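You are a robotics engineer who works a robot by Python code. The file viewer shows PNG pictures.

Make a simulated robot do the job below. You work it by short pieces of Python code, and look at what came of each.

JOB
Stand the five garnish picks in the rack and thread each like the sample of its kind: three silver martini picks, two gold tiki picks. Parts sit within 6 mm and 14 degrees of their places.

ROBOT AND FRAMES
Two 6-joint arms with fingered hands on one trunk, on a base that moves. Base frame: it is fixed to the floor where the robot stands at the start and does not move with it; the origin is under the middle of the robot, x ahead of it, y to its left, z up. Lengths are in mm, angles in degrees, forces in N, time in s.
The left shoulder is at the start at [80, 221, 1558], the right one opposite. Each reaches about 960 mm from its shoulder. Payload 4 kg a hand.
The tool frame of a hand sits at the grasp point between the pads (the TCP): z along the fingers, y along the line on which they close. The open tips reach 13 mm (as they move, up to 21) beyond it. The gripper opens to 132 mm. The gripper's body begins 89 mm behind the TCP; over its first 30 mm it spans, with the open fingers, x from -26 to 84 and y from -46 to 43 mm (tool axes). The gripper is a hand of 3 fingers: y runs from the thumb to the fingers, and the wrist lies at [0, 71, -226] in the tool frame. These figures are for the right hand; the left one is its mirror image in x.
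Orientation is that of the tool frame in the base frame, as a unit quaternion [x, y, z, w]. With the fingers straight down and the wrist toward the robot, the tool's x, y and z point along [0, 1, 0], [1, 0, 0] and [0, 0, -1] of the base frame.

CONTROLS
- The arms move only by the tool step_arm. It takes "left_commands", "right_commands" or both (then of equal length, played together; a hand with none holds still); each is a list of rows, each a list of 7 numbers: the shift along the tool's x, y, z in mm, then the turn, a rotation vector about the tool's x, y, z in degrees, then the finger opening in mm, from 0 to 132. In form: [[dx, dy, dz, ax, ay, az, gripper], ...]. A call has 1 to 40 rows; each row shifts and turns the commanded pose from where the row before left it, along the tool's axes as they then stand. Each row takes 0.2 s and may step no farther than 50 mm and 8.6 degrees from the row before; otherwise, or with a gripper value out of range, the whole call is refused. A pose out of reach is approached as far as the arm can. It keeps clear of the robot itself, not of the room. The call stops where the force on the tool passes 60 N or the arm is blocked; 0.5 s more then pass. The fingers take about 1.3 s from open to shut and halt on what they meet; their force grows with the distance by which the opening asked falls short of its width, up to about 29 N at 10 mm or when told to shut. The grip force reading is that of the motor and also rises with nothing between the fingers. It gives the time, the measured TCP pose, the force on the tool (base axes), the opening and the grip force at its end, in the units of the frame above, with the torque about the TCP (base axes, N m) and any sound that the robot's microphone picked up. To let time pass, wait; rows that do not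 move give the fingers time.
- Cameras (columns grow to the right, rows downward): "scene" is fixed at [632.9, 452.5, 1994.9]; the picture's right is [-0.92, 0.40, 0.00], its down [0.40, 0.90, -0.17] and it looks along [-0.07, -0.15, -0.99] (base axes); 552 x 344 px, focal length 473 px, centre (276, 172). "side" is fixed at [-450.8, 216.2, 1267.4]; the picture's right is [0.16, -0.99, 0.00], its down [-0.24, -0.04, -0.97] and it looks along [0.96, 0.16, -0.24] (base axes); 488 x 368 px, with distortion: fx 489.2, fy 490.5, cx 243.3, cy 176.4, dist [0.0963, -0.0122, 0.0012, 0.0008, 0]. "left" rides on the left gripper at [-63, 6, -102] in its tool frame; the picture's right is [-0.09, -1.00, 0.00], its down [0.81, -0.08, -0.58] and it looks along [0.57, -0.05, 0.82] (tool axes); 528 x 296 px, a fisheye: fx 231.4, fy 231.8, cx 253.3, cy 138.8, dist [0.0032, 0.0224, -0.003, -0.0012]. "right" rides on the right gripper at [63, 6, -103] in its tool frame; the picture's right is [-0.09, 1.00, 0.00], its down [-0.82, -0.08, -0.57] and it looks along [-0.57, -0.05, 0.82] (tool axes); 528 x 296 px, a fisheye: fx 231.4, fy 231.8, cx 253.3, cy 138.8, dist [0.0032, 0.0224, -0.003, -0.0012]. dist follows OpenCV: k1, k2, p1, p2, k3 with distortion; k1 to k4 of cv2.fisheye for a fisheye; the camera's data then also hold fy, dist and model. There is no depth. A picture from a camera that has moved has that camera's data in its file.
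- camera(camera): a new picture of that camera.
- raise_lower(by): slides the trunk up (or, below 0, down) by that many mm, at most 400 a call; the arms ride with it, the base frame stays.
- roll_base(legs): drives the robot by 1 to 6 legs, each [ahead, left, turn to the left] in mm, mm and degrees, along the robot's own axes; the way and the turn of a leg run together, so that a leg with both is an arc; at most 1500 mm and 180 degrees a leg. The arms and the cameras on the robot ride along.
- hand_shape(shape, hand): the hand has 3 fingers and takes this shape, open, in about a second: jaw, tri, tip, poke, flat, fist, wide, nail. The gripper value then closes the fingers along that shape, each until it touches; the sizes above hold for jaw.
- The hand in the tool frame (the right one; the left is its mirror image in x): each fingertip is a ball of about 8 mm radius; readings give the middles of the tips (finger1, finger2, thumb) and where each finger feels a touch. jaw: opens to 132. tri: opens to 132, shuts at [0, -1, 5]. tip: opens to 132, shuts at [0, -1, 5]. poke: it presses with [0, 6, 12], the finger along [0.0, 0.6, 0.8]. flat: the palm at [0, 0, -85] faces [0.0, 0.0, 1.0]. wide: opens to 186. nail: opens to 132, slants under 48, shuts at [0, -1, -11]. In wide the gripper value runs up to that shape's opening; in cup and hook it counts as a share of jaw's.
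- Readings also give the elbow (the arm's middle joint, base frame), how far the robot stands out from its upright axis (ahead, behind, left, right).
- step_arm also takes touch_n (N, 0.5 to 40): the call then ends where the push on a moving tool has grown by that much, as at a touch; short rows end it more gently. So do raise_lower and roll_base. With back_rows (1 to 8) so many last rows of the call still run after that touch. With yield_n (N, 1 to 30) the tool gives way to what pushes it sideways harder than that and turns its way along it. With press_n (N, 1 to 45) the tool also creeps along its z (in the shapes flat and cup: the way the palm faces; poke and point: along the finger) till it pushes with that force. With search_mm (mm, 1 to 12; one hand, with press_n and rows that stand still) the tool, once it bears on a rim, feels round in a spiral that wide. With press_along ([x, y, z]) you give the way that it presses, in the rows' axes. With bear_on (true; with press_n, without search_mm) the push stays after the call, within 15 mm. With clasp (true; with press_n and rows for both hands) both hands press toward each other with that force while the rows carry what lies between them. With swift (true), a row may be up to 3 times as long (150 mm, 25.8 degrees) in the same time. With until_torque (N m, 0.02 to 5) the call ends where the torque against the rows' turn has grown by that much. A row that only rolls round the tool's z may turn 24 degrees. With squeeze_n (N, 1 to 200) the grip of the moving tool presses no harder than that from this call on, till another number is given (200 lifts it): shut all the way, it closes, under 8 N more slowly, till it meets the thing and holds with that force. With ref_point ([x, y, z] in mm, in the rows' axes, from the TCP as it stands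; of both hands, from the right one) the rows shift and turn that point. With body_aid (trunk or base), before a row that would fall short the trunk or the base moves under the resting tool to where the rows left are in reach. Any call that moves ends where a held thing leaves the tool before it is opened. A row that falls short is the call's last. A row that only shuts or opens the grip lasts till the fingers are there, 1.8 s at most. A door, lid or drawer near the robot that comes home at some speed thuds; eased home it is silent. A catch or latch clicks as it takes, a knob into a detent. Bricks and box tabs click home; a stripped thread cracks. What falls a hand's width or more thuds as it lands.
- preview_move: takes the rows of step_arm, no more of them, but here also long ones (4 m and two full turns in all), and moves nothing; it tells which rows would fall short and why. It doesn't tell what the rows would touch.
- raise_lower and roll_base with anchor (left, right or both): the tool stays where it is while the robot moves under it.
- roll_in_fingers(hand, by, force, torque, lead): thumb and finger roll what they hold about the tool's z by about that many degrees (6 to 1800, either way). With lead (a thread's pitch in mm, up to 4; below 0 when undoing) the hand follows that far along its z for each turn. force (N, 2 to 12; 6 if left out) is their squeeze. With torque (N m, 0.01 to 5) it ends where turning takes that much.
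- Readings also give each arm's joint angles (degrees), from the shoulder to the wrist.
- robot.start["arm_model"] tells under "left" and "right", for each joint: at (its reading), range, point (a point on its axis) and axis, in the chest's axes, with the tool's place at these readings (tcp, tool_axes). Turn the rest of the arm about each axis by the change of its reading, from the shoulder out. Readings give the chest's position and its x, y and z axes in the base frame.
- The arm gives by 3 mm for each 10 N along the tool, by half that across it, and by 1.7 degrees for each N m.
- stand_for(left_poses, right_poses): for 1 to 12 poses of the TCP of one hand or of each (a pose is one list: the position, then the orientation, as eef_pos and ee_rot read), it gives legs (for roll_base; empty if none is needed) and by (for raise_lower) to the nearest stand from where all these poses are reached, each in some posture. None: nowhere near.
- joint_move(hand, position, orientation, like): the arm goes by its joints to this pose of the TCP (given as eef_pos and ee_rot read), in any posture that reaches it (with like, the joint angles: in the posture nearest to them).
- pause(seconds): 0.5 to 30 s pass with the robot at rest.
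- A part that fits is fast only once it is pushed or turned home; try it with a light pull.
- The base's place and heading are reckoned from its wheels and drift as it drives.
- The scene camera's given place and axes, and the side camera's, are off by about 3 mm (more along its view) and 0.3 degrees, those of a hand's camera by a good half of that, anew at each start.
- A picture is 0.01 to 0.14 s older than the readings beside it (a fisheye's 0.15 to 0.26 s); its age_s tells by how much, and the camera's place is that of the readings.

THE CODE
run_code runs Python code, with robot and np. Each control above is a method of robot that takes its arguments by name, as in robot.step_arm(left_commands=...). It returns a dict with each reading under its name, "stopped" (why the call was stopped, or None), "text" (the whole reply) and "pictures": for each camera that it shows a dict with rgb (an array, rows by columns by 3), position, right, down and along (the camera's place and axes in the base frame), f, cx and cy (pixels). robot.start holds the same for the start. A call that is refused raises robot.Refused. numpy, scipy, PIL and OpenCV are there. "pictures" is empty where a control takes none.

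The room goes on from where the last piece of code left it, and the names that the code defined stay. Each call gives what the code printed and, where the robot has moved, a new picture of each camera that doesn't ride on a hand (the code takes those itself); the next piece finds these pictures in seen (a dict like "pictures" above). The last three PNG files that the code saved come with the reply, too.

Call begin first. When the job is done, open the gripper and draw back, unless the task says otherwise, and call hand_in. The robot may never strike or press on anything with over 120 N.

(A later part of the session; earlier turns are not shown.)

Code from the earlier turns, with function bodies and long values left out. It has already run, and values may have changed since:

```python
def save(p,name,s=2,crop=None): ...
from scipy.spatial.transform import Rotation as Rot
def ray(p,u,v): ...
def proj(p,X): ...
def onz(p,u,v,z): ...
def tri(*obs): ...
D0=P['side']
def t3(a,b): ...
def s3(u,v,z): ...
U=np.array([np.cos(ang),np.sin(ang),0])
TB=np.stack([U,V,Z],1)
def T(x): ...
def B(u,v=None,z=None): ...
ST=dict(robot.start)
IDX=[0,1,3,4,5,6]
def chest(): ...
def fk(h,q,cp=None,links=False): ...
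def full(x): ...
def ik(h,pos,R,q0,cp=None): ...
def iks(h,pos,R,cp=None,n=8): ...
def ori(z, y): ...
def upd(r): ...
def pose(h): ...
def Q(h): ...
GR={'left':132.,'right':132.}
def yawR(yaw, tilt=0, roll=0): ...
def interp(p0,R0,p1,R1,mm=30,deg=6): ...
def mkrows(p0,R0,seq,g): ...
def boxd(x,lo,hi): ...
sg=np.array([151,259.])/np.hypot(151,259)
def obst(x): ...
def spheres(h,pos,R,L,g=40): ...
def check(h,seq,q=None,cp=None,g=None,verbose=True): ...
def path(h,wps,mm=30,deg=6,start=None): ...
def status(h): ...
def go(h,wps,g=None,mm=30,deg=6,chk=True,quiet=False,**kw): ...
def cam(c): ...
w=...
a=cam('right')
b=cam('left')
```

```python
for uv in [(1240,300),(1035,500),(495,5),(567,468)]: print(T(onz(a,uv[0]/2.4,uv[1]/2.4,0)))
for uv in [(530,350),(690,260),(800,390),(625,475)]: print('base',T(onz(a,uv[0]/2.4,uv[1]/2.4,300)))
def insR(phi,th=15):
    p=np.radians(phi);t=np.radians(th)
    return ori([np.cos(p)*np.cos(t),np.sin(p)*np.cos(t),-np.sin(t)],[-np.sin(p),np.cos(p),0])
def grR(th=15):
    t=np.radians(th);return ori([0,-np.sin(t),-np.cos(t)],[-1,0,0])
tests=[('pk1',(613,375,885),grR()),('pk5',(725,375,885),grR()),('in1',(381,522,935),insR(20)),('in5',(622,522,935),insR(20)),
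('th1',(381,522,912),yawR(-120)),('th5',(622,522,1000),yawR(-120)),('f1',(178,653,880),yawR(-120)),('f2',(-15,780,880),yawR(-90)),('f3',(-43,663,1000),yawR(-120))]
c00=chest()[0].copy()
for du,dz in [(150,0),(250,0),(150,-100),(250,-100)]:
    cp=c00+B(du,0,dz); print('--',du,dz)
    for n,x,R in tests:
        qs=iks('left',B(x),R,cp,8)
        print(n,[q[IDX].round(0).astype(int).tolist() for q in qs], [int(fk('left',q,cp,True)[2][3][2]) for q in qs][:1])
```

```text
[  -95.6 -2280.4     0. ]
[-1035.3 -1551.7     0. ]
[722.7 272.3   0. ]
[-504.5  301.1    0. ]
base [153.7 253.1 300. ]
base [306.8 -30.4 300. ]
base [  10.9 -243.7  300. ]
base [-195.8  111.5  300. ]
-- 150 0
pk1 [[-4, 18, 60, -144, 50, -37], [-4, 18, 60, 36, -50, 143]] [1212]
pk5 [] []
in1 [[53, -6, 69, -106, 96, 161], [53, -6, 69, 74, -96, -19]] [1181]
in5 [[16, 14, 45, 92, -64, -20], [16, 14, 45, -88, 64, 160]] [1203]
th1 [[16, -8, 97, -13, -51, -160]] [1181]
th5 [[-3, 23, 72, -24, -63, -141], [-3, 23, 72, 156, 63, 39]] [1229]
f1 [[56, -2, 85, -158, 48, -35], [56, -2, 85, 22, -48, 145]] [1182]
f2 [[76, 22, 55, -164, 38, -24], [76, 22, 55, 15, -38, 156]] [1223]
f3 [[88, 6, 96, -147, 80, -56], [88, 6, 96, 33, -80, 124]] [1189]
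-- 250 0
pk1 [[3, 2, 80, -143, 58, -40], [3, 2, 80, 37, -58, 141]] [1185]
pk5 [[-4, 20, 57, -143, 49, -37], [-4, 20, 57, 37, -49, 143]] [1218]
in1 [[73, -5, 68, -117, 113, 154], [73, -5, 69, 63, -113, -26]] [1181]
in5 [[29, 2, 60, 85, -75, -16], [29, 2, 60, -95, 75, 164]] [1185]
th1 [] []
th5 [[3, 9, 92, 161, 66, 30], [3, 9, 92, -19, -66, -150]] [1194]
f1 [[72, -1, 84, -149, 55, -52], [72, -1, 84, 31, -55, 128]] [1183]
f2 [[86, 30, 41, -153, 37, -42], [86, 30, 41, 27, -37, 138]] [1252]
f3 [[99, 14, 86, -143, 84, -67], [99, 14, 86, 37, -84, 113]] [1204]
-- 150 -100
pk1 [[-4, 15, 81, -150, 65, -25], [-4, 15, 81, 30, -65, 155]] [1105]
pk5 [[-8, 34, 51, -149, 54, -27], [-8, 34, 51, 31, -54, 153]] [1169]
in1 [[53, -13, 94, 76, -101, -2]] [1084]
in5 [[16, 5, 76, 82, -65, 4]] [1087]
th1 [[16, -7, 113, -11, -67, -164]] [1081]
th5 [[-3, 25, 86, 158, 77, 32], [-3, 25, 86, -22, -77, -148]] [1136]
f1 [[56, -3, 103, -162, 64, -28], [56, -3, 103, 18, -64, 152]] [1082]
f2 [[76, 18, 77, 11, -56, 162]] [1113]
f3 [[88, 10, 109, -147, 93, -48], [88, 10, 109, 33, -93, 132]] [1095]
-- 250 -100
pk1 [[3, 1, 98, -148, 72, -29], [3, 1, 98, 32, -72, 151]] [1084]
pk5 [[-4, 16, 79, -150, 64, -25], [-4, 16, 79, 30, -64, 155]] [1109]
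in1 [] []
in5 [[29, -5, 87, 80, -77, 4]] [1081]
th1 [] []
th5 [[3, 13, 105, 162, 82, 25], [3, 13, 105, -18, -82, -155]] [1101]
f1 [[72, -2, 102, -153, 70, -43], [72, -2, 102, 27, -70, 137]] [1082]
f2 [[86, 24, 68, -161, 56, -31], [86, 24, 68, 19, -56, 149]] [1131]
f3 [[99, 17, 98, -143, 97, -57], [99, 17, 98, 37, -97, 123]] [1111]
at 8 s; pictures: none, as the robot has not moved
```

```python
def jcheck(h,q1,n=20):
    q0=Q(h);best={};tr=[]
    for t in np.linspace(0,1,n):
        q=q0+(q1-q0)*t;p,R,L=fk(h,q,None,True);c,r=spheres(h,p,R,L,GR[h]);tr.append(T(p))
        for k,d in obst(c).items(): best[k]=min(best.get(k,1e9),(d-r).min())
    tr=np.array(tr);print({k:int(v) for k,v in best.items()},tr.min(0),tr.max(0));return best
def jm(h,x,R,q):
    r=upd(robot.joint_move(hand=h,position=B(x).tolist(),orientation=Rot.from_matrix(R).as_quat().tolist(),like=list(map(float,q))))
    print(r['stopped']);status(h);return r
go('right',[((600,30,1040),yawR(-110))])
x=(230,480,1100);R=yawR(180)
q,e=ik('left',B(x),R,full([30,0,100,30,-70,130]));print(q,e)
jcheck('left',q)
check('left',path('left',[((100,520,1080),yawR(-60))]))
```

```text
right T [ 597.4   27.6 1040.7] z [0.004, 0.0, -1.0] y [-0.34, -0.941, -0.002] F [0.4 0.7 0.1] w 132.0 gf 0.0 q [ 13.   6. 104.  32. -84. 130.] t 9.9
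[ 22.8  -5.1   0.  125.9  30.4 -93.  137.6] 4.617981178760124e-13
{'table': 173, 'wall': 101, 'sign': 91, 'box': 213, 'smp': 170, 'mat': 84} [  -1.3  480.  1052.7] [ 230.   696.6 1133. ]
ikerr 0.0 {'table': 181, 'wall': 182, 'sign': 220, 'box': 318, 'smp': 304, 'mat': 87} 
 qend [  24.  -11.  128.  -37.  -97. -124.] min [  24.  -11.  116.  -39.  -98. -124.] max [  42.   -3.  128.  -37.  -97. -117.] maxstep 4.0
at 10 s; pictures: scene, side
```

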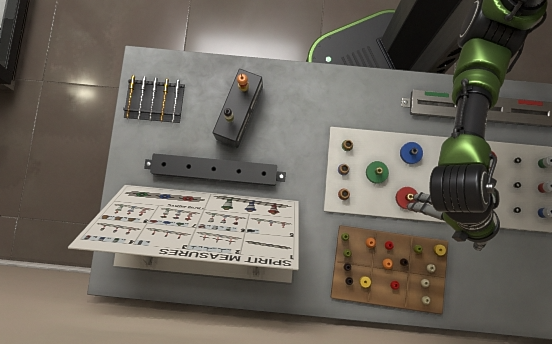

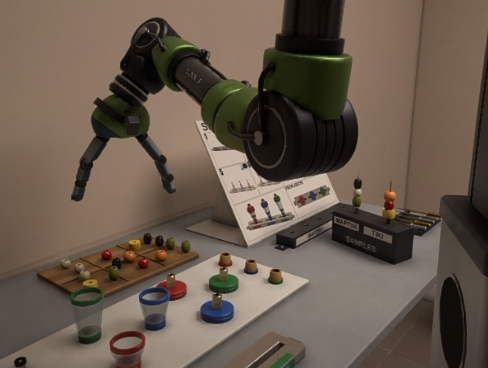

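```python
jm('left',x,R,q)
r=upd(robot.roll_base(legs=[[float(230*U[0]),float(230*U[1]),0]]))
print(r['text'])
status('left');status('right')
a=cam('right');b=cam('left')
save(np.vstack([a['rgb'],b['rgb']]),'a.png',2.4)
```

```text
None
left T [ 229.2  479.3 1100.9] z [0.003, -0.002, -1.0] y [-1.0, -0.0, -0.003] F [ 0.  -0.9 -0.6] w 131.7 gf 0.0 q [ 23.  -6. 127.  31. -93. 138.] t 16.0
clock: 17.6
left_eef_pos: [640.6, 196.4, 1099.2]
left_ee_rot: [-0.509, 0.861, 0.002, -0.001]
left_wrist_force: [0.6, 0.3, -0.4]
left_torque: [0.02, 0.01, 0.0]
left_gripper_width: 131.7
left_grasp_force: 0.1
left_shape: jaw
left_fingertips: [[-11.4, 74.6, 5.0], [11.7, 73.8, 5.7], [-0.2, -74.4, 4.0]]
left_joint angles: [23.3, -5.8, 0.0, 127.2, 30.7, -93.4, 137.5]
left_elbow: [279.9, 110.4, 1181.6]
right_eef_pos: [743.4, -379.7, 1038.7]
right_ee_rot: [0.911, -0.413, -0.003, 0.0]
right_wrist_force: [0.4, -0.2, -0.4]
right_torque: [-0.03, 0.1, -0.02]
right_gripper_width: 132.0
right_grasp_force: 0.0
right_shape: jaw
right_fingertips: [[11.6, 74.1, 5.0], [-12.0, 74.0, 4.5], [-0.2, -74.5, 4.0]]
right_joint angles: [12.9, 5.6, 0.0, 104.2, 31.5, -84.4, 130.0]
right_elbow: [358.0, -347.6, 1188.6]
trunk travel left (down, up): [-811.0, 29.0]
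robot x, y, heading: [206.6, -110.5, -0.1]
stands out: [611.0, 290.0, 399.0, 376.0]
chest position: [215.2, -115.5, 1558.2]
chest axes: [[1.0, -0.0006, -0.0074], [0.0007, 1.0, 0.0031], [0.0074, -0.0031, 1.0]]
left T [ 465.7  481.7 1099.2] z [-0.004, 0.0, -1.0] y [-1.0, -0.002, 0.004] F [ 0.4  0.6 -0.4] w 131.7 gf 0.1 q [ 23.  -6. 127.  31. -93. 138.] t 17.6
right T [ 834.3   27.1 1038.7] z [-0.006, -0.0, -1.0] y [-0.34, -0.941, 0.002] F [ 0.4  0.  -0.4] w 132.0 gf 0.0 q [ 13.   6. 104.  32. -84. 130.] t 17.6
at 18 s; pictures: scene, side, a.png
```

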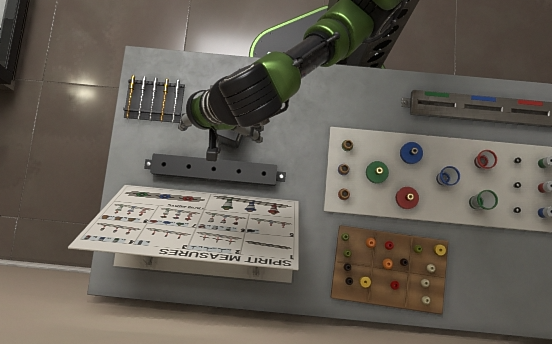

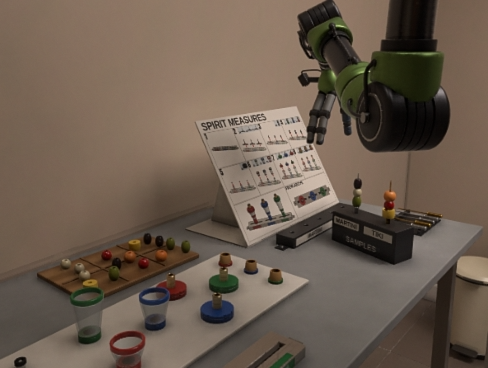

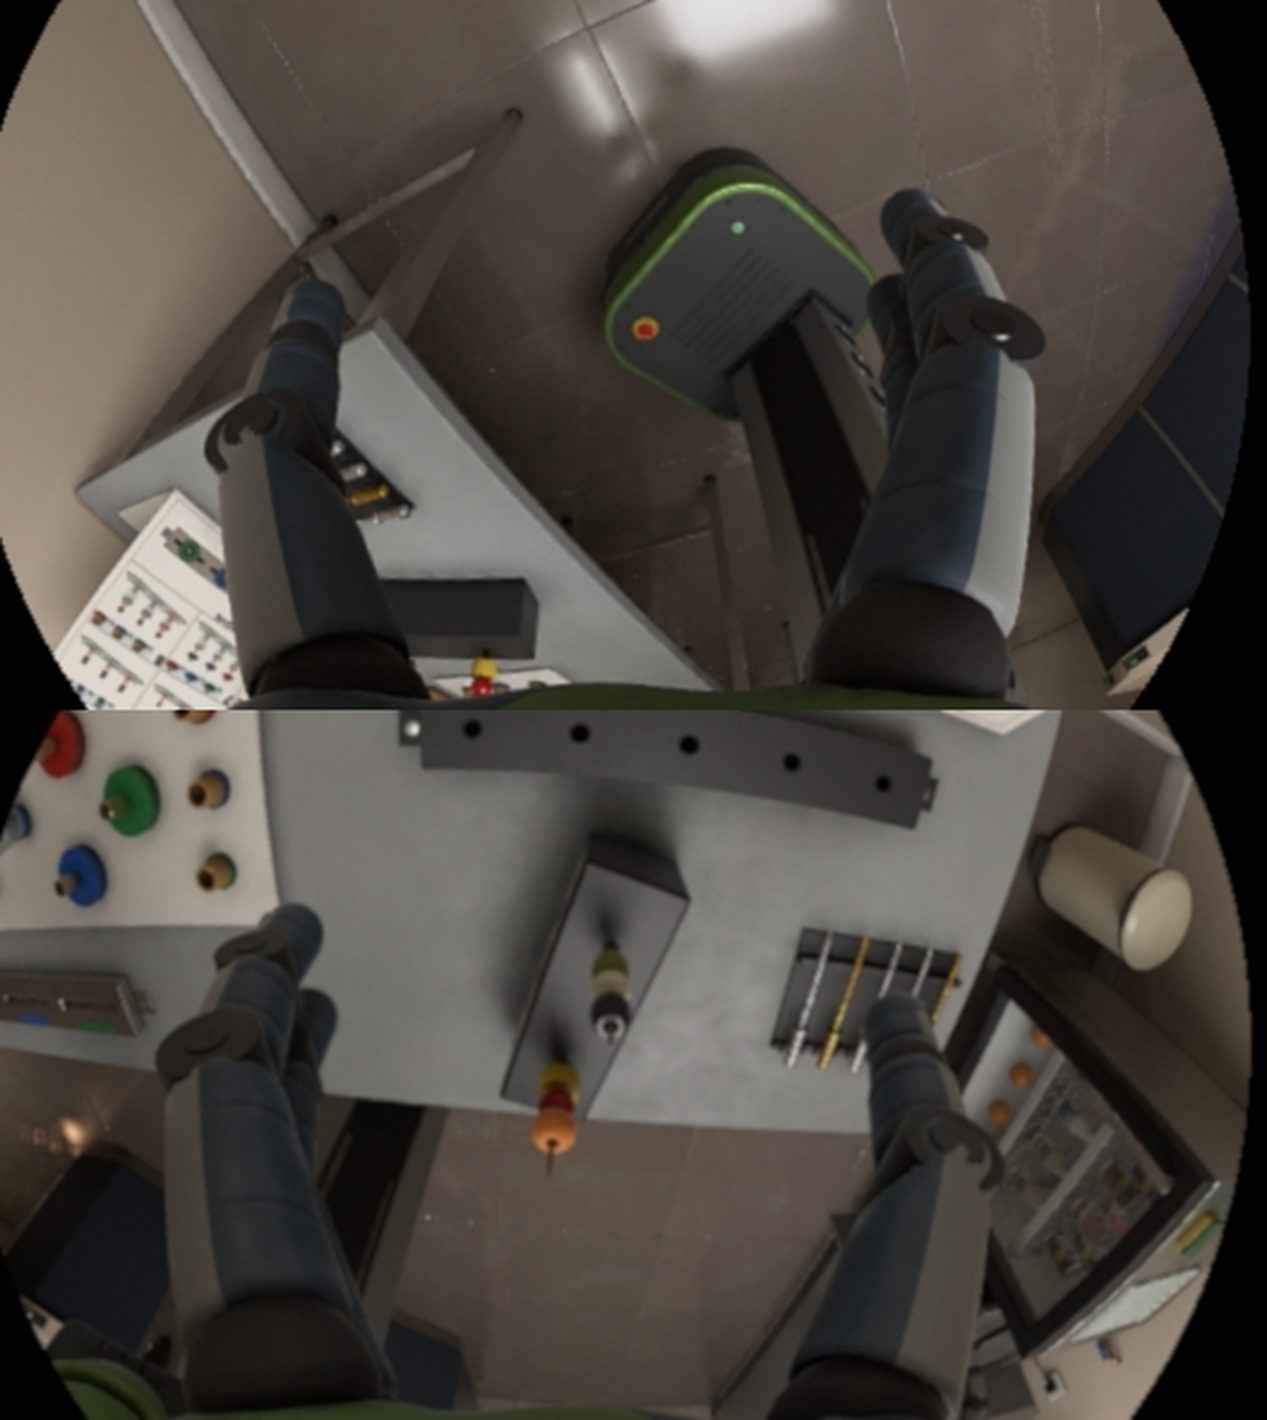

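```python
VW={}
def snap(h,name=None):
    r=robot.camera(camera=h); p=dict(r['pictures'][h]); p['tcp']=pose(h)
    if name: VW[name]=p
    return p
def still(h,n=2,**kw):
    return upd(robot.step_arm(**{h+'_commands':[[0,0,0,0,0,0,GR[h]]]*n},**kw))
snap('left','v0')
HOLE=np.array([[381.5+60*i,522,885] for i in range(5)])
print(proj(VW['v0'],HOLE@TB.T)*2.4+[0,710])
go('left',[((670,400,1080),yawR(180)),((670,370,980),grR(15))]);robot.pause(seconds=.5);snap('left','p1')
go('left',[((670,330,930),grR(30))]);robot.pause(seconds=.5);snap('left','p2')
go('left',[((670,380,940),grR(0))]);robot.pause(seconds=.5);snap('left','p3')
save(VW['p1'],'a.png',3);save(VW['p2'],'b.png',3);save(VW['p3'],'c.png',3)
```

```text
[[462.3 732.9]
 [570.  736.6]
 [679.4 747.4]
 [783.2 764.3]
 [876.1 785. ]]
left T [664.1 369.5 980.5] z [0.001, -0.259, -0.966] y [-1.0, 0.002, -0.002] F [0.4 0.5 0.3] w 131.7 gf 0.0 q [ -3.   9.  88.  30. -67. 155.] t 20.6
left T [673.  330.5 932.5] z [0.006, -0.498, -0.867] y [-1.0, -0.006, -0.003] F [-1.2  0.   0. ] w 131.7 gf 0.1 q [ -2.  12.  72.  46. -62. 150.] t 22.3
left T [669.2 380.2 940.1] z [-0.002, -0.008, -1.0] y [-1.0, 0.003, 0.002] F [ 0.7  0.6 -0.2] w 131.7 gf 0.0 q [ -9.   7.  85.  16. -55. 155.] t 24.4
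at 25 s; pictures: scene, side, a.png, b.png, c.png
```

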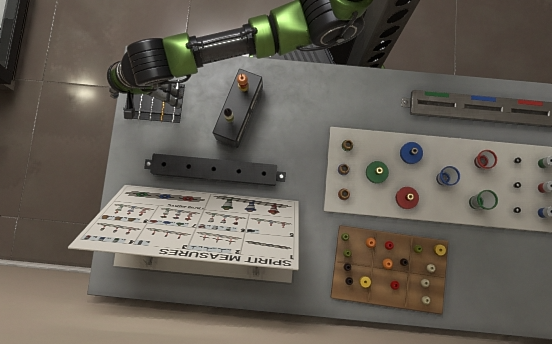

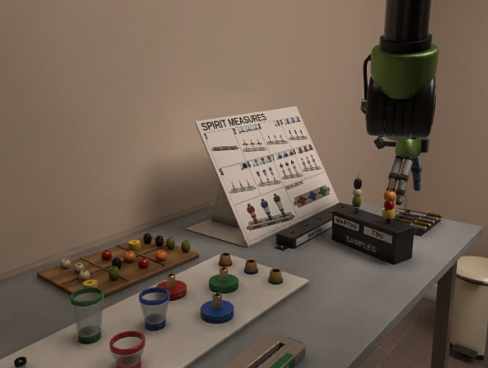

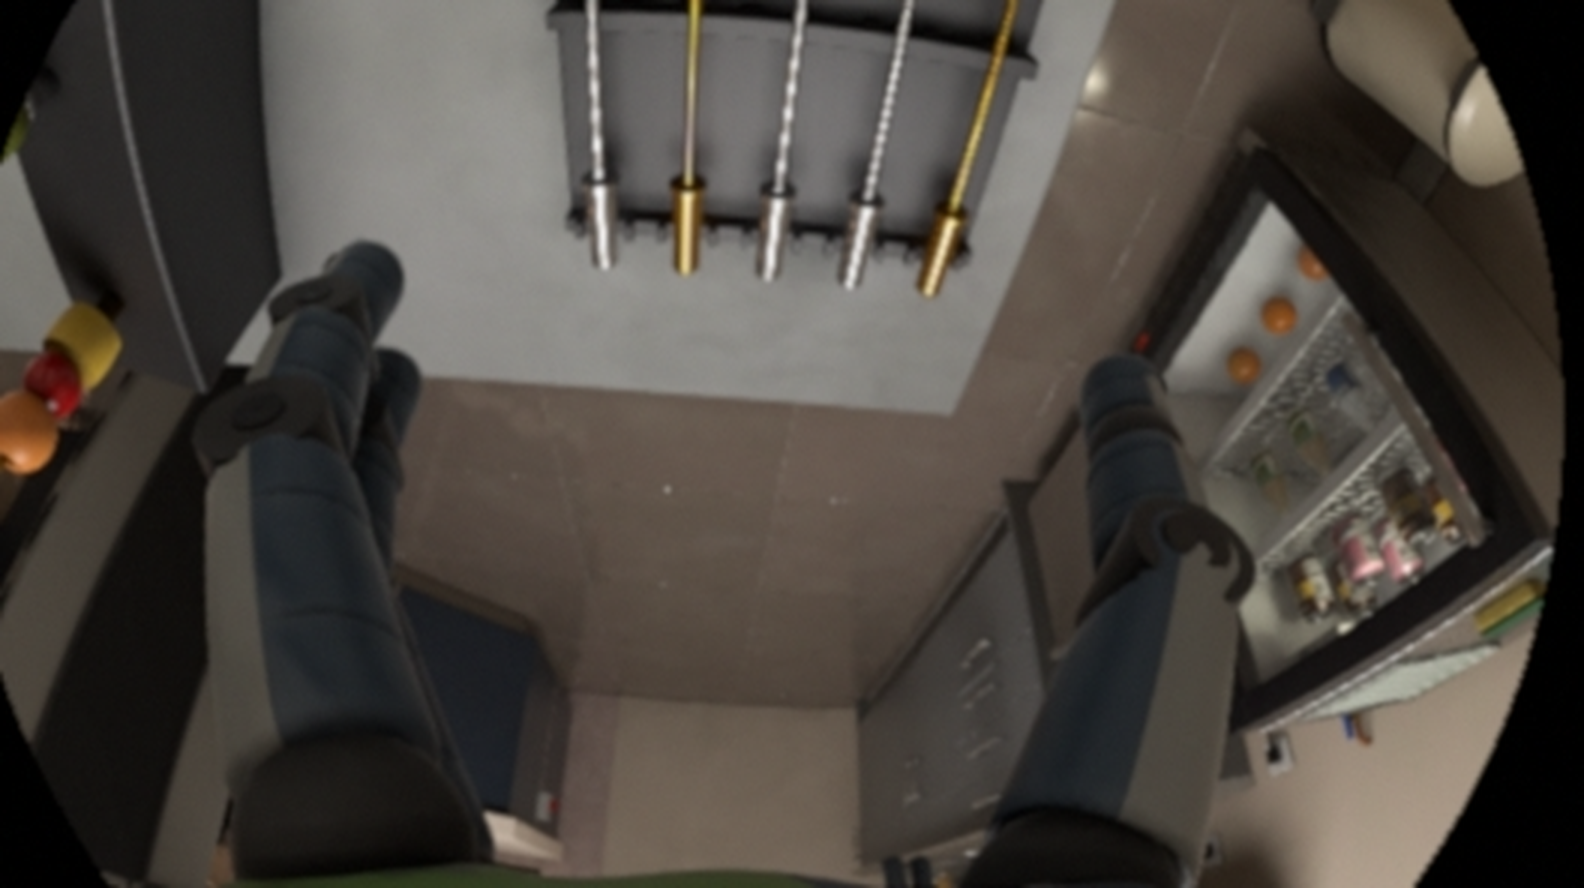

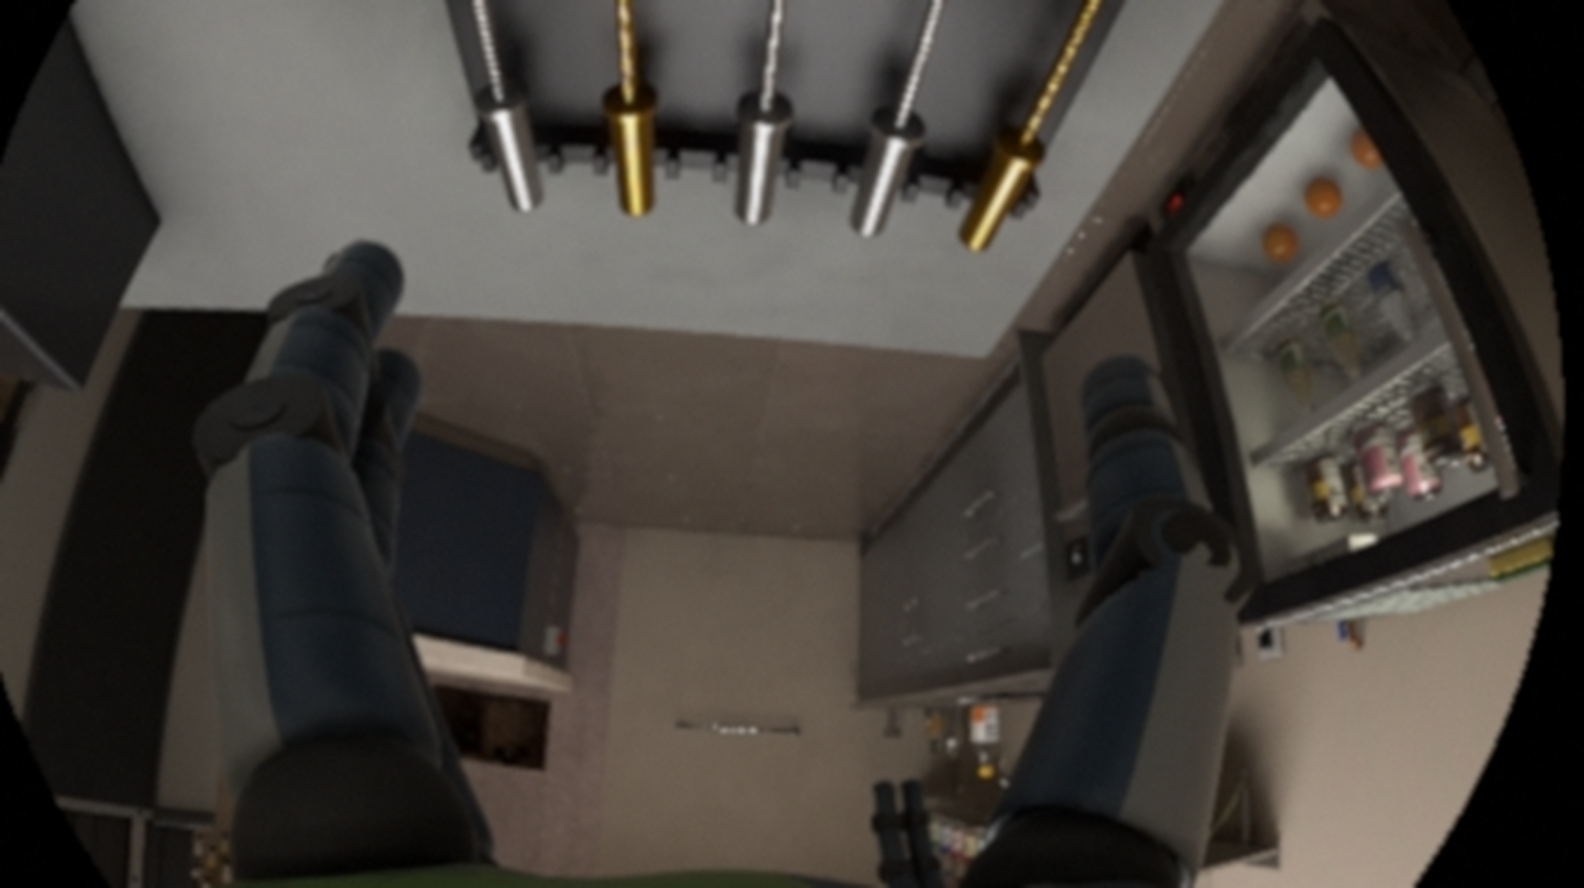

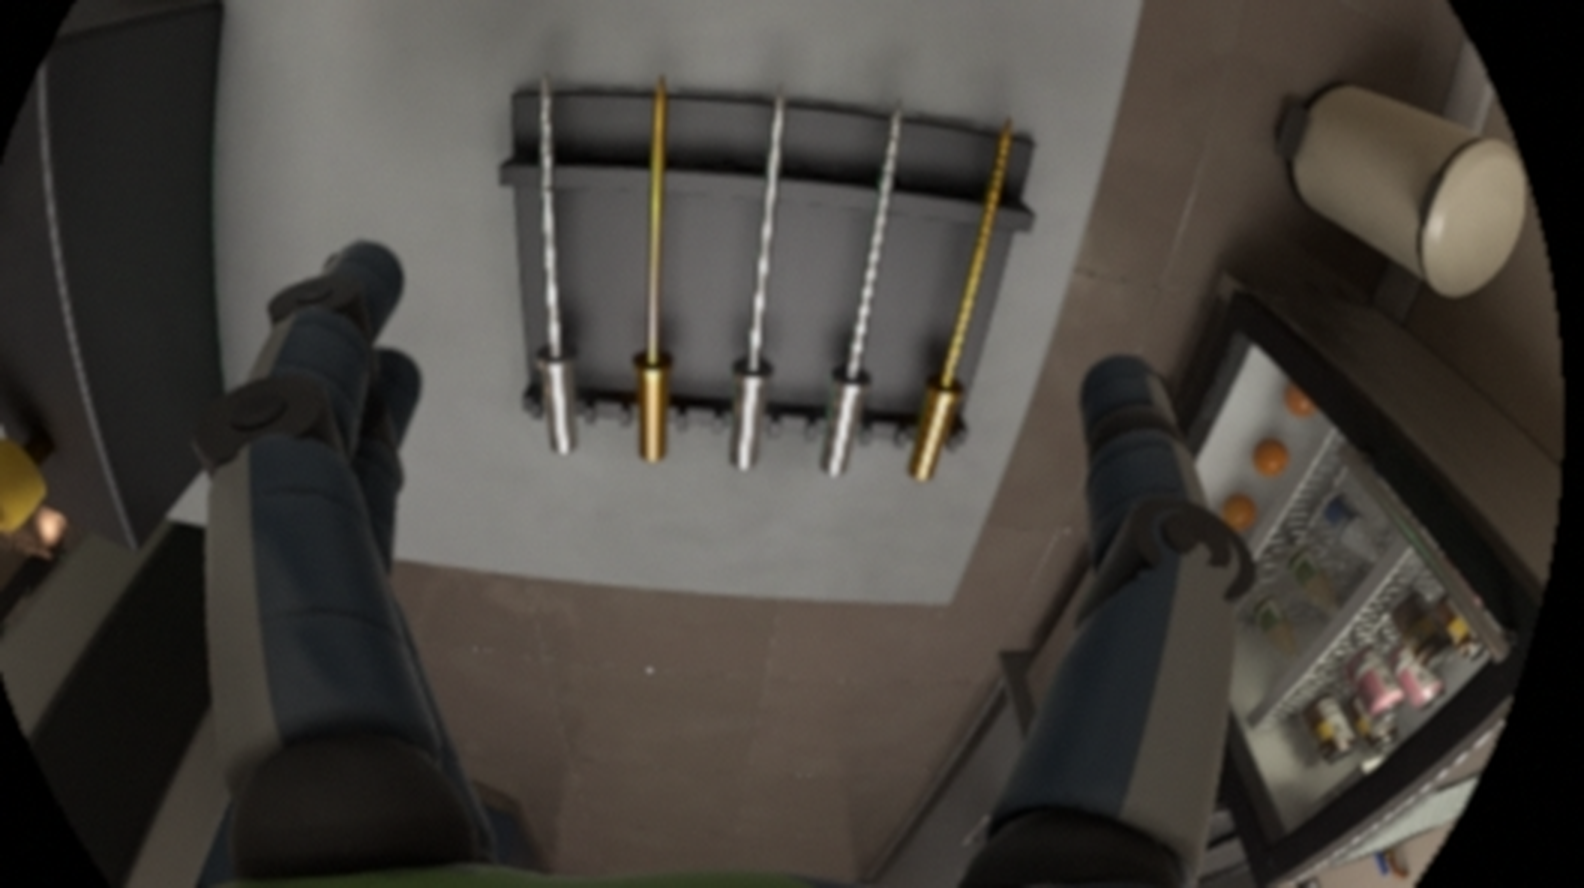

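```python
def px(u,v,s=3): return ((u+.5)/s-.5,(v+.5)/s-.5)
def triv(*obs,s=3):
    X,e=tri(*[(VW[n],*px(u,v,s)) for n,u,v in obs]);return T(X),e
c1=[(598,180),(688,183),(779,190),(868,203),(953,210)];c2=[(502,100),(630,99),(765,107),(900,126),(1020,150)];c3=[(556,356),(653,360),(752,368),(851,376),(946,386)]
for i in range(5): print(*triv(('p1',*c1[i]),('p2',*c2[i]),('p3',*c3[i])))
print('corner',*triv(('p1',953,413),('p2',988,357),('p3',950,603)))
for n in ['p1','p2','p3']: print(T(VW[n]['position']),T(VW[n]['tcp'][0]+VW[n]['tcp'][1]@[-63,6,-102]))
def rest(t=.5):
    r=upd(robot.pause(seconds=t));return r
def snap(h,name=None,wait=True):
    if wait: rest()
    r=robot.camera(camera=h); p=dict(r['pictures'][h]); p['tcp']=pose(h)
    if name: VW[name]=p
    return p
rest();status('left')
go('left',[((670,400,940),grR(-25))]);snap('left','p4');status('left')
go('left',[((640,500,960),grR(-25))]);snap('left','r1');status('left')
go('left',[((560,510,960),grR(0))]);snap('left','r2');status('left')
save(VW['p4'],'a.png',3);save(VW['r1'],'b.png',3);save(VW['r2'],'c.png',3)
```

```text
[616.5 345.2 878.7] [0.5 0.3 0.3]
[644.4 347.  880.2] [0.3 0.1 0.4]
[671.6 346.5 879.5] [0.6 0.2 0.5]
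[699.3 345.8 879.4] [0.6 0.1 0.6]
[725.4 347.8 882.4] [1.  0.9 0.3]
corner [763.3 231.8 862.6] [0.4 0.2 0.6]
[ 661.1  457.4 1062.5] [ 658.2  456.8 1062.7]
[667.6 437.4 990. ] [666.2 435.9 989.5]
[ 664.8  445.  1041.7] [ 663.6  444.  1041.6]
left T [669.1 380.3 940. ] z [-0.001, -0.006, -1.0] y [-1.0, 0.003, 0.001] F [-0.2 -0.3  0.1] w 131.7 gf 0.1 q [ -9.   7.  85.  16. -55. 155.] t 25.4
left T [671.5 399.5 939.9] z [-0.0, 0.426, -0.905] y [-1.0, 0.0, 0.0] F [ 0.3 -0.1 -0.7] w 131.7 gf 0.2 q [-19.   5.  84. -17. -46. 168.] t 26.9
left T [671.4 399.5 939.7] z [-0.0, 0.426, -0.905] y [-1.0, 0.0, 0.0] F [ 0.7 -0.9 -0.3] w 131.7 gf 0.0 q [-19.   5.  84. -18. -45. 168.] t 27.4
left T [636.9 501.9 957.6] z [0.001, 0.421, -0.907] y [-1.0, 0.001, -0.001] F [0.8 0.6 0.1] w 131.7 gf 0.1 q [ -4.   4.  89.  -2. -46. 147.] t 28.7
left T [636.9 501.9 957.8] z [0.002, 0.425, -0.905] y [-1.0, 0.001, -0.001] F [-0.7 -0.5  0.4] w 131.7 gf 0.0 q [ -4.   4.  89.  -2. -46. 147.] t 29.2
left T [563.4 508.9 962. ] z [0.002, -0.004, -1.0] y [-1.0, -0.0, -0.002] F [-0.5  0.1  0.5] w 131.7 gf 0.1 q [ 14.   3.  94.  28. -68. 133.] t 30.7
left T [563.4 508.9 962.2] z [0.001, -0.003, -1.0] y [-1.0, -0.002, -0.001] F [-0.1 -0.5  0.5] w 131.7 gf 0.1 q [ 14.   3.  94.  28. -68. 133.] t 31.2
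at 31 s; pictures: scene, side, a.png, b.png, c.png
```

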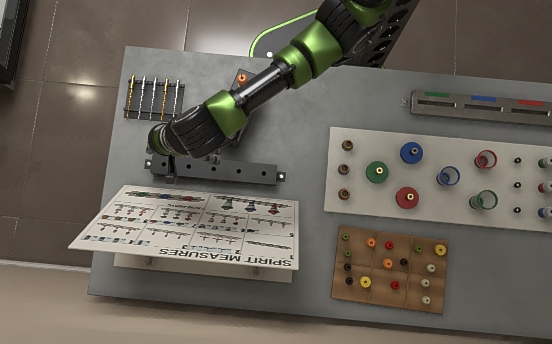

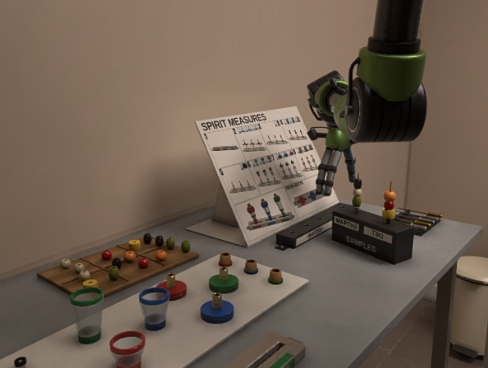

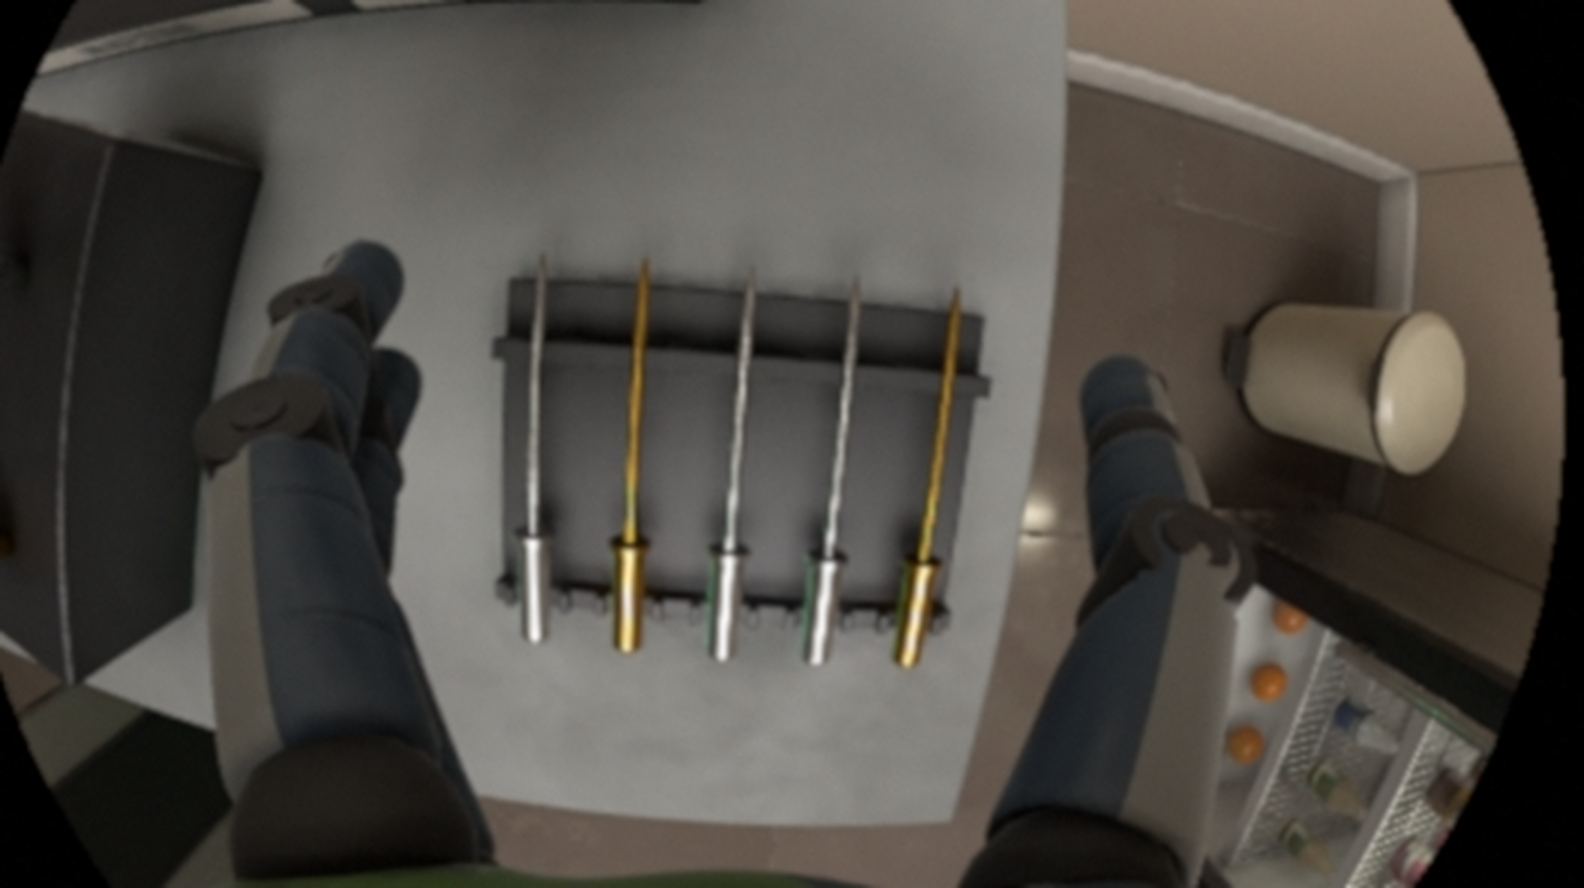

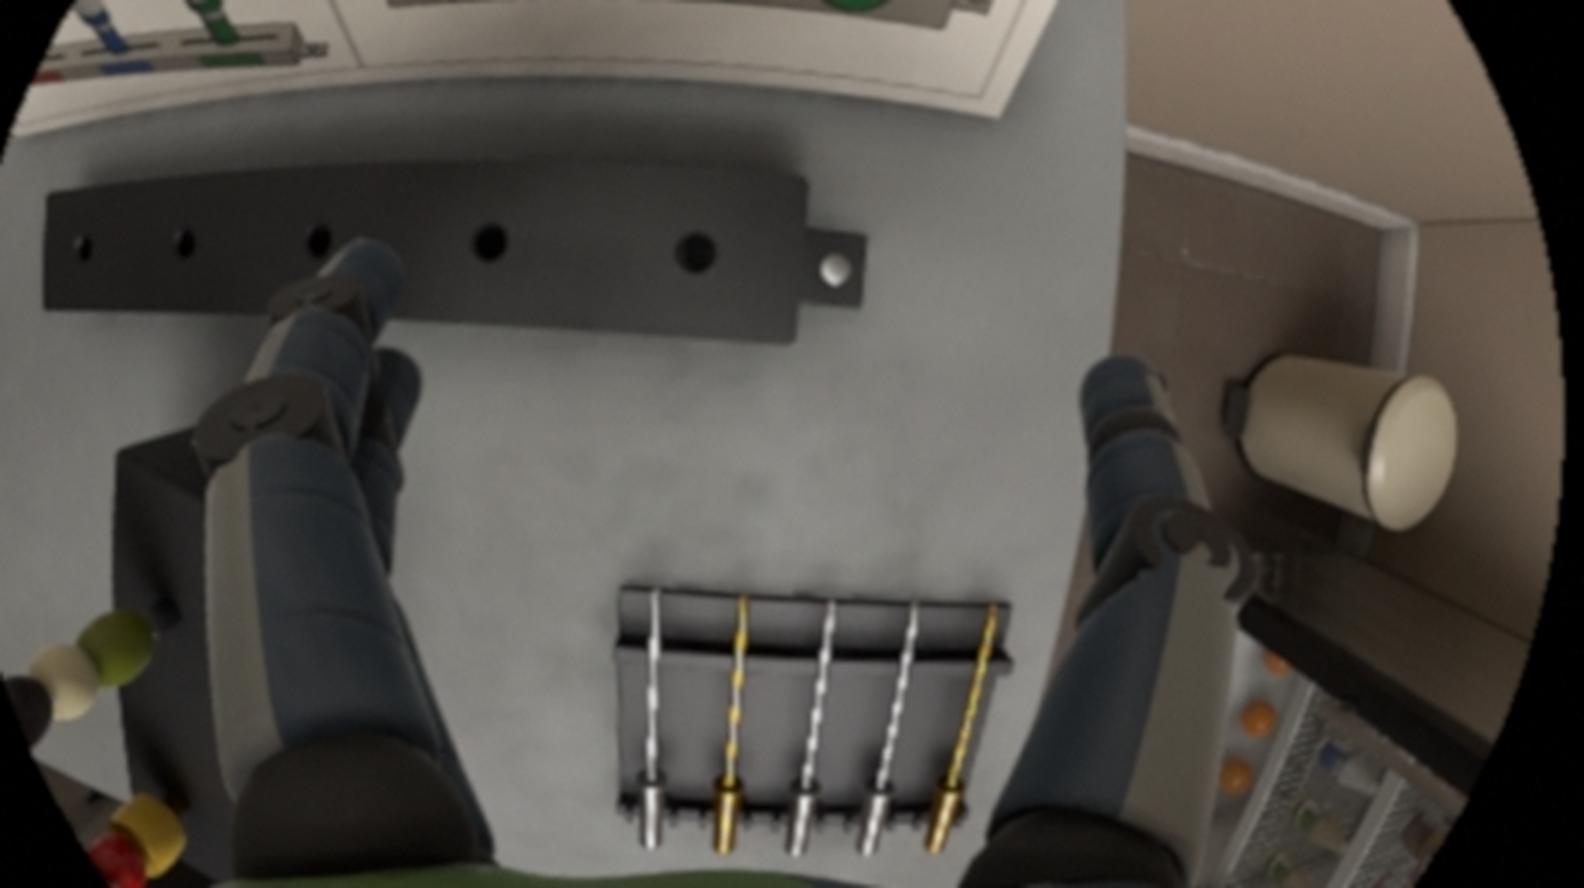

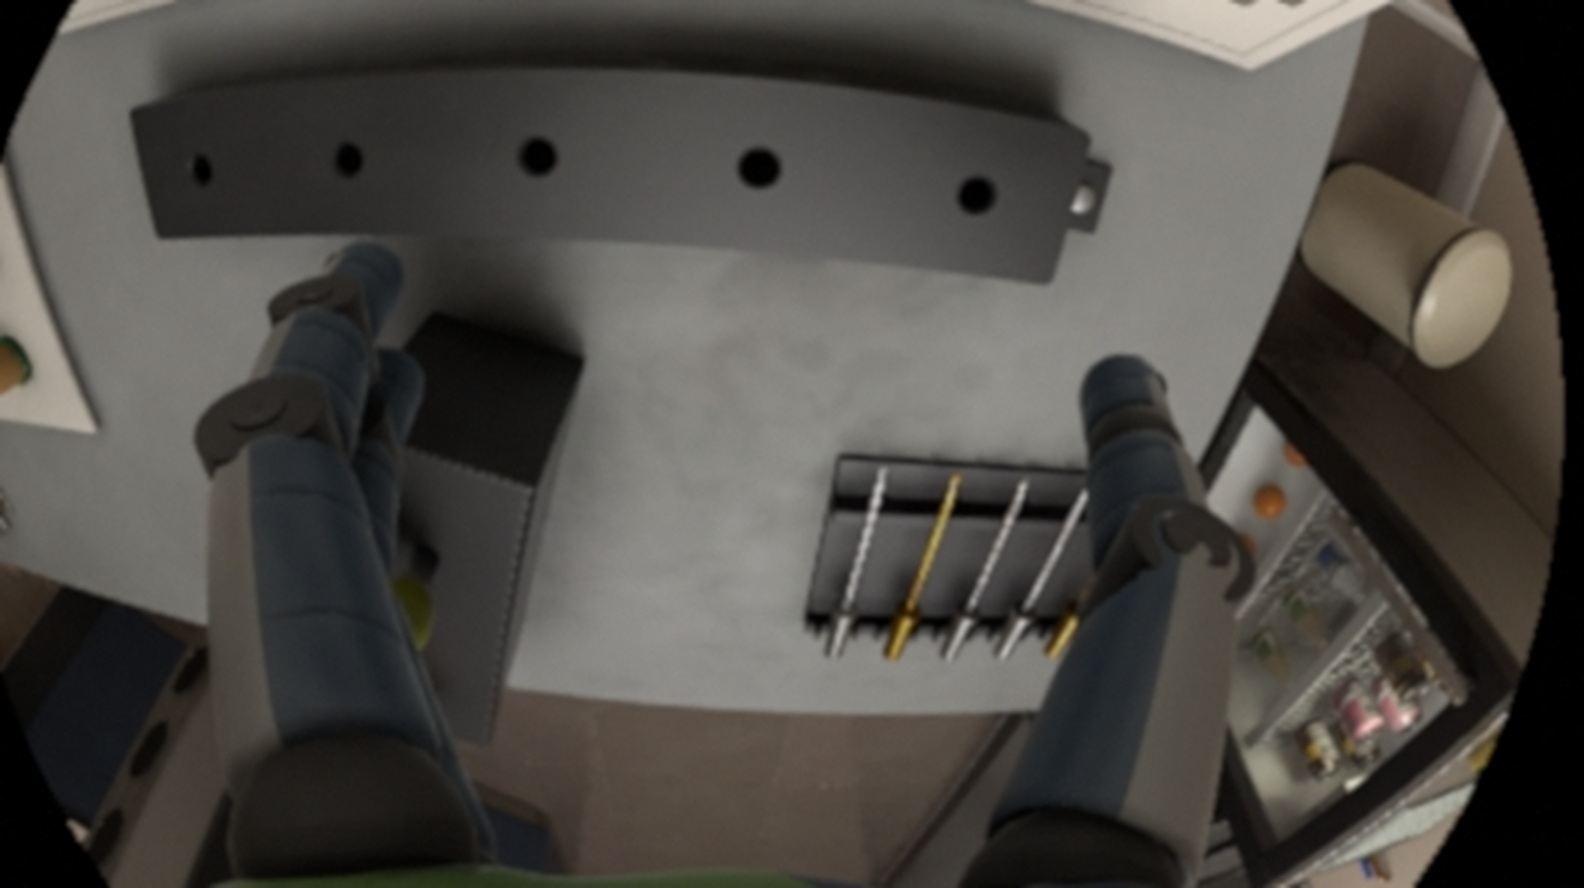

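```python
def go(h,wps,g=None,mm=30,deg=6,chk=True,quiet=False,minclr=None,settle=True,**kw):
    if g is not None: GR[h]=g
    seq=path(h,wps,mm,deg)
    if chk:
        e,best,q=check(h,seq,verbose=False)
        if e>8 or (minclr is not None and min(best.values())<minclr): 
            check(h,seq); raise RuntimeError('ik/clearance')
    rows=mkrows(*pose(h),seq,GR[h])
    for i in range(0,len(rows),40):
        r=upd(robot.step_arm(**{h+'_commands':rows[i:i+40]},**kw))
        if r['stopped']: print('STOPPED',r['stopped']);break
    if settle: rest()
    if not quiet: status(h)
    return r
def obsR(az,dip):
    # right hand, camera underneath; tool z at azimuth az, dip below the horizontal
    a=np.radians(az);d=np.radians(dip)
    return ori([np.cos(a)*np.cos(d),np.sin(a)*np.cos(d),-np.sin(d)],[-np.sin(a),np.cos(a),0])
GR['left']=40
check('left',path('left',[((600,510,1000),insR(80,60)),((590,522,1000),insR(45,30)),((600,522,980),insR(15,15))]))
check('left',path('left',[((590,522,1000),insR(45,30)),((560,522,980),insR(15,15)),((560,522,935),None),((380,522,935),None)]))
check('right',path('right',[((760,200,1050),yawR(-150)),((660,380,960),obsR(110,60))]))
for az in [90,110,130]:
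    print(az,iks('right',B(660,380,960),obsR(az,60)))
```

```text
ikerr 0.0 {'table': 93, 'wall': 246, 'sign': 62, 'box': 44, 'smp': 2, 'mat': 112} 
 qend [ 31.  -0.  72.  80. -82.  -8.] min [  1. -13.  72.   8. -82.  -8.] max [ 31.   2. 103.  80. -39. 132.] maxstep 13.0
ikerr 0.0 {'table': 53, 'wall': 246, 'sign': 39, 'box': 0, 'smp': 0, 'mat': -26} 
 qend [  69.   -3.   66.   62. -114.  -26.] min [  11.  -13.   62.   28. -114.  -26.] max [ 69.   2. 102.  79. -44. 129.] maxstep 10.0
ikerr 95.1 {'table': 80, 'wall': 429, 'sign': 187, 'box': 94, 'smp': 108, 'mat': 375} 
 qend [-23.  12.  63.  53. -18. 172.] min [-23.   5.  63.   6. -80. 139.] max [  8.  12. 106.  53. -18. 172.] maxstep 10.0
90 [array([-37.8,  12.3,   0. ,  76.6, -34. , -51.9, -89.8]), array([-37.8,  12.3,   0. ,  76.6, 146.1,  51.8,  90.1])]
110 [array([ -32.1,   12.9,    0. ,   75.8,  -11.6,  -41.4, -122.6])]
130 [array([ -27.2,   16.8,    0. ,   70.4, -163.2,   41. ,   19.2]), array([ -27.2,   16.8,    0. ,   70.4,   16.8,  -41. , -160.8])]
at 31 s; pictures: none, as the robot has not moved
```

```python
_ob=obst
def obst(x):
    d=_ob(x); d['mat']=np.minimum(boxd(x,[-450,380,860],[30,610,955]),boxd(x,[0,380,860],[200,610,905])); return d
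for i in range(5):
    for phi in [0,15,30,45,60,75,90,105,120]:
        x=HOLE[i]+[0,0,50]
        q0=full([30,0,70,80,-80,-8+phi*.7])
        q,e=ik('left',B(x),insR(phi),q0)
        if e>1: print(i+1,phi,'no');continue
        e,b,q=check('left',[(B(x),insR(phi))],q=q,verbose=False,g=10)
        print(i+1,phi,q[IDX].round(0),{k:int(v) for k,v in b.items() if v<60})
```

```text
1 0 no
1 15 [  69.   -3.   67.   62. -114.  -26.] {'table': 53, 'sign': 59, 'mat': 23}
1 30 [  70.  -12.   75.   70. -102.  -21.] {'table': 53, 'mat': 23}
1 45 [ 66. -20.  81.  79. -86. -19.] {'table': 53, 'mat': 23}
1 60 [ 54. -27.  85.  94. -62. -20.] {'table': 53, 'box': 57, 'mat': 24}
1 75 [ 28. -29.  86. 130. -30. -39.] {'table': 53, 'box': 39, 'smp': 48, 'mat': 51}
1 90 no
1 105 [-10. -20.  81.  77.  45.  40.] {'table': 53, 'box': -2, 'smp': -2}
1 120 [-13. -12.  75.  89.  61.  35.] {'table': 53, 'box': -10, 'smp': -43}
2 0 [  57.    6.   55.   60. -115.  -29.] {'table': 53, 'sign': 21, 'box': 38, 'mat': 26}
2 15 [  58.   -4.   67.   69. -104.  -22.] {'table': 53, 'sign': 59, 'box': 35, 'mat': 24}
2 30 [ 56. -13.  75.  77. -90. -18.] {'table': 53, 'box': 25, 'smp': 53, 'mat': 25}
2 45 [ 48. -20.  81.  88. -70. -17.] {'table': 53, 'box': 17, 'smp': 32, 'mat': 30}
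2 60 [ 32. -24.  84. 107. -43. -23.] {'table': 53, 'box': 13, 'smp': 12, 'mat': 49}
2 75 no
2 90 [ -7. -20.  81.  61.  31.  49.] {'table': 53, 'box': -10, 'smp': -33}
2 105 [-15. -13.  75.  81.  49.  36.] {'table': 53, 'box': -10, 'smp': -50}
2 120 [-16.  -4.  67.  90.  64.  34.] {'table': 53, 'box': -10, 'smp': -31}
3 0 [  47.    8.   53.   66. -107.  -26.] {'table': 53, 'sign': -10, 'box': 27, 'smp': 53, 'mat': 56}
3 15 [ 47.  -2.  65.  75. -95. -19.] {'table': 53, 'sign': 41, 'box': 15, 'smp': 33, 'mat': 49}
3 30 [ 42. -11.  74.  83. -78. -16.] {'table': 53, 'box': 9, 'smp': 16, 'mat': 52}
3 45 [ 32. -17.  79.  95. -56. -17.] {'table': 53, 'box': -5, 'smp': -10}
3 60 [ 16. -19.  81. 121. -30. -30.] {'table': 53, 'box': -10, 'smp': -37}
3 75 no
3 90 [-12. -12.  75.  69.  34.  42.] {'table': 53, 'box': -10, 'smp': -45}
3 105 [-17.  -4.  67.  83.  52.  35.] {'table': 53, 'box': 0, 'smp': -17}
3 120 [-19.   6.  56.  90.  66.  36.] {'table': 53, 'box': 2, 'smp': -12}
4 0 [  39.   12.   48.   71. -100.  -24.] {'table': 53, 'sign': -11, 'box': 22, 'smp': 49}
4 15 [ 36.   1.  62.  79. -86. -17.] {'table': 53, 'sign': 39, 'box': 0, 'smp': 20}
4 30 [ 31.  -7.  70.  88. -67. -15.] {'table': 53, 'box': -9, 'smp': -6}
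4 45 [ 20. -12.  75. 102. -45. -17.] {'table': 53, 'box': -10, 'smp': -33}
4 60 [  6. -13.  76. 134. -22. -40.] {'table': 53, 'box': -9, 'smp': -49}
4 75 [ -7. -10.  73.  39.  19.  65.] {'table': 53, 'box': -3, 'smp': -65}
4 90 [-15.  -3.  66.  72.  37.  40.] {'table': 53, 'box': 4, 'smp': -22}
4 105 [-19.   6.  56.  83.  53.  37.] {'table': 53, 'box': 29, 'smp': -9}
4 120 [-20.  19.  37.  89.  67.  42.] {'table': 53, 'box': 49, 'smp': 34}
5 0 [ 31.  18.  39.  75. -93. -25.] {'table': 53, 'sign': -11, 'box': 34, 'smp': 54}
5 15 [ 28.   6.  56.  83. -78. -17.] {'table': 53, 'sign': 39, 'box': 11, 'smp': 30}
5 30 [ 21.  -2.  65.  93. -59. -15.] {'table': 53, 'box': -1, 'smp': 0}
5 45 [ 11.  -6.  69. 108. -37. -20.] {'table': 53, 'box': -5, 'smp': -44}
5 60 [ -1.  -6.  69. 150. -17. -53.] {'table': 53, 'box': 1, 'smp': -41}
5 75 [-11.  -1.  64.  48.  22.  58.] {'table': 53, 'box': 4, 'smp': -37}
5 90 [-18.   7.  55.  72.  39.  41.] {'table': 53, 'box': 38, 'smp': -15}
5 105 [-21.  19.  38.  80.  55.  43.] {'table': 53, 'smp': 36}
5 120 no
at 31 s; pictures: none, as the robot has not moved
```

```python
go('left',[((560,510,1000),grR(0))],g=12)
x=(700,260,1000);R=obsR(105,55)
q,e=ik('right',B(x),R,full([-30,12,76,-20,-45,-110]));print(q,e)
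b=jcheck('right',q)
if min(b.values())>40 and e<1:
    jm('right',x,R,q)
    snap('right','o1');save(VW['o1']['rgb'][::-1,::-1],'a.png',3)
    snap('left','r3');save(VW['r3'],'b.png',3)
print(ST['left_fingertips'])
```

```text
left T [ 559.8  510.1 1000.3] z [0.001, -0.003, -1.0] y [-1.0, -0.002, -0.001] F [-0.7 -0.6  0. ] w 39.9 gf 0.2 q [ 14.   3. 100.  28. -74. 136.] t 32.7
[ -17.6   -1.3    0.    98.1    3.1  -45.8 -136.6] 0.0010530654272599845
{'table': 120, 'wall': 524, 'sign': 322, 'box': 172, 'smp': 176, 'mat': 446} [ 700.    26.7 1000. ] [ 923.2  286.  1120.9]
None
right T [ 700.1  260.8 1000.3] z [-0.149, 0.555, -0.818] y [-0.966, -0.258, 0.001] F [-0.4  0.6  0.6] w 132.0 gf 0.1 q [ -18.   -2.   99.    3.  -46. -137.] t 38.5
[[-12.3, 13.4, 4.9], [11.7, 13.3, 4.7], [0.2, -15.5, 4.4]]
at 39 s; pictures: scene, side, a.png, b.png
```

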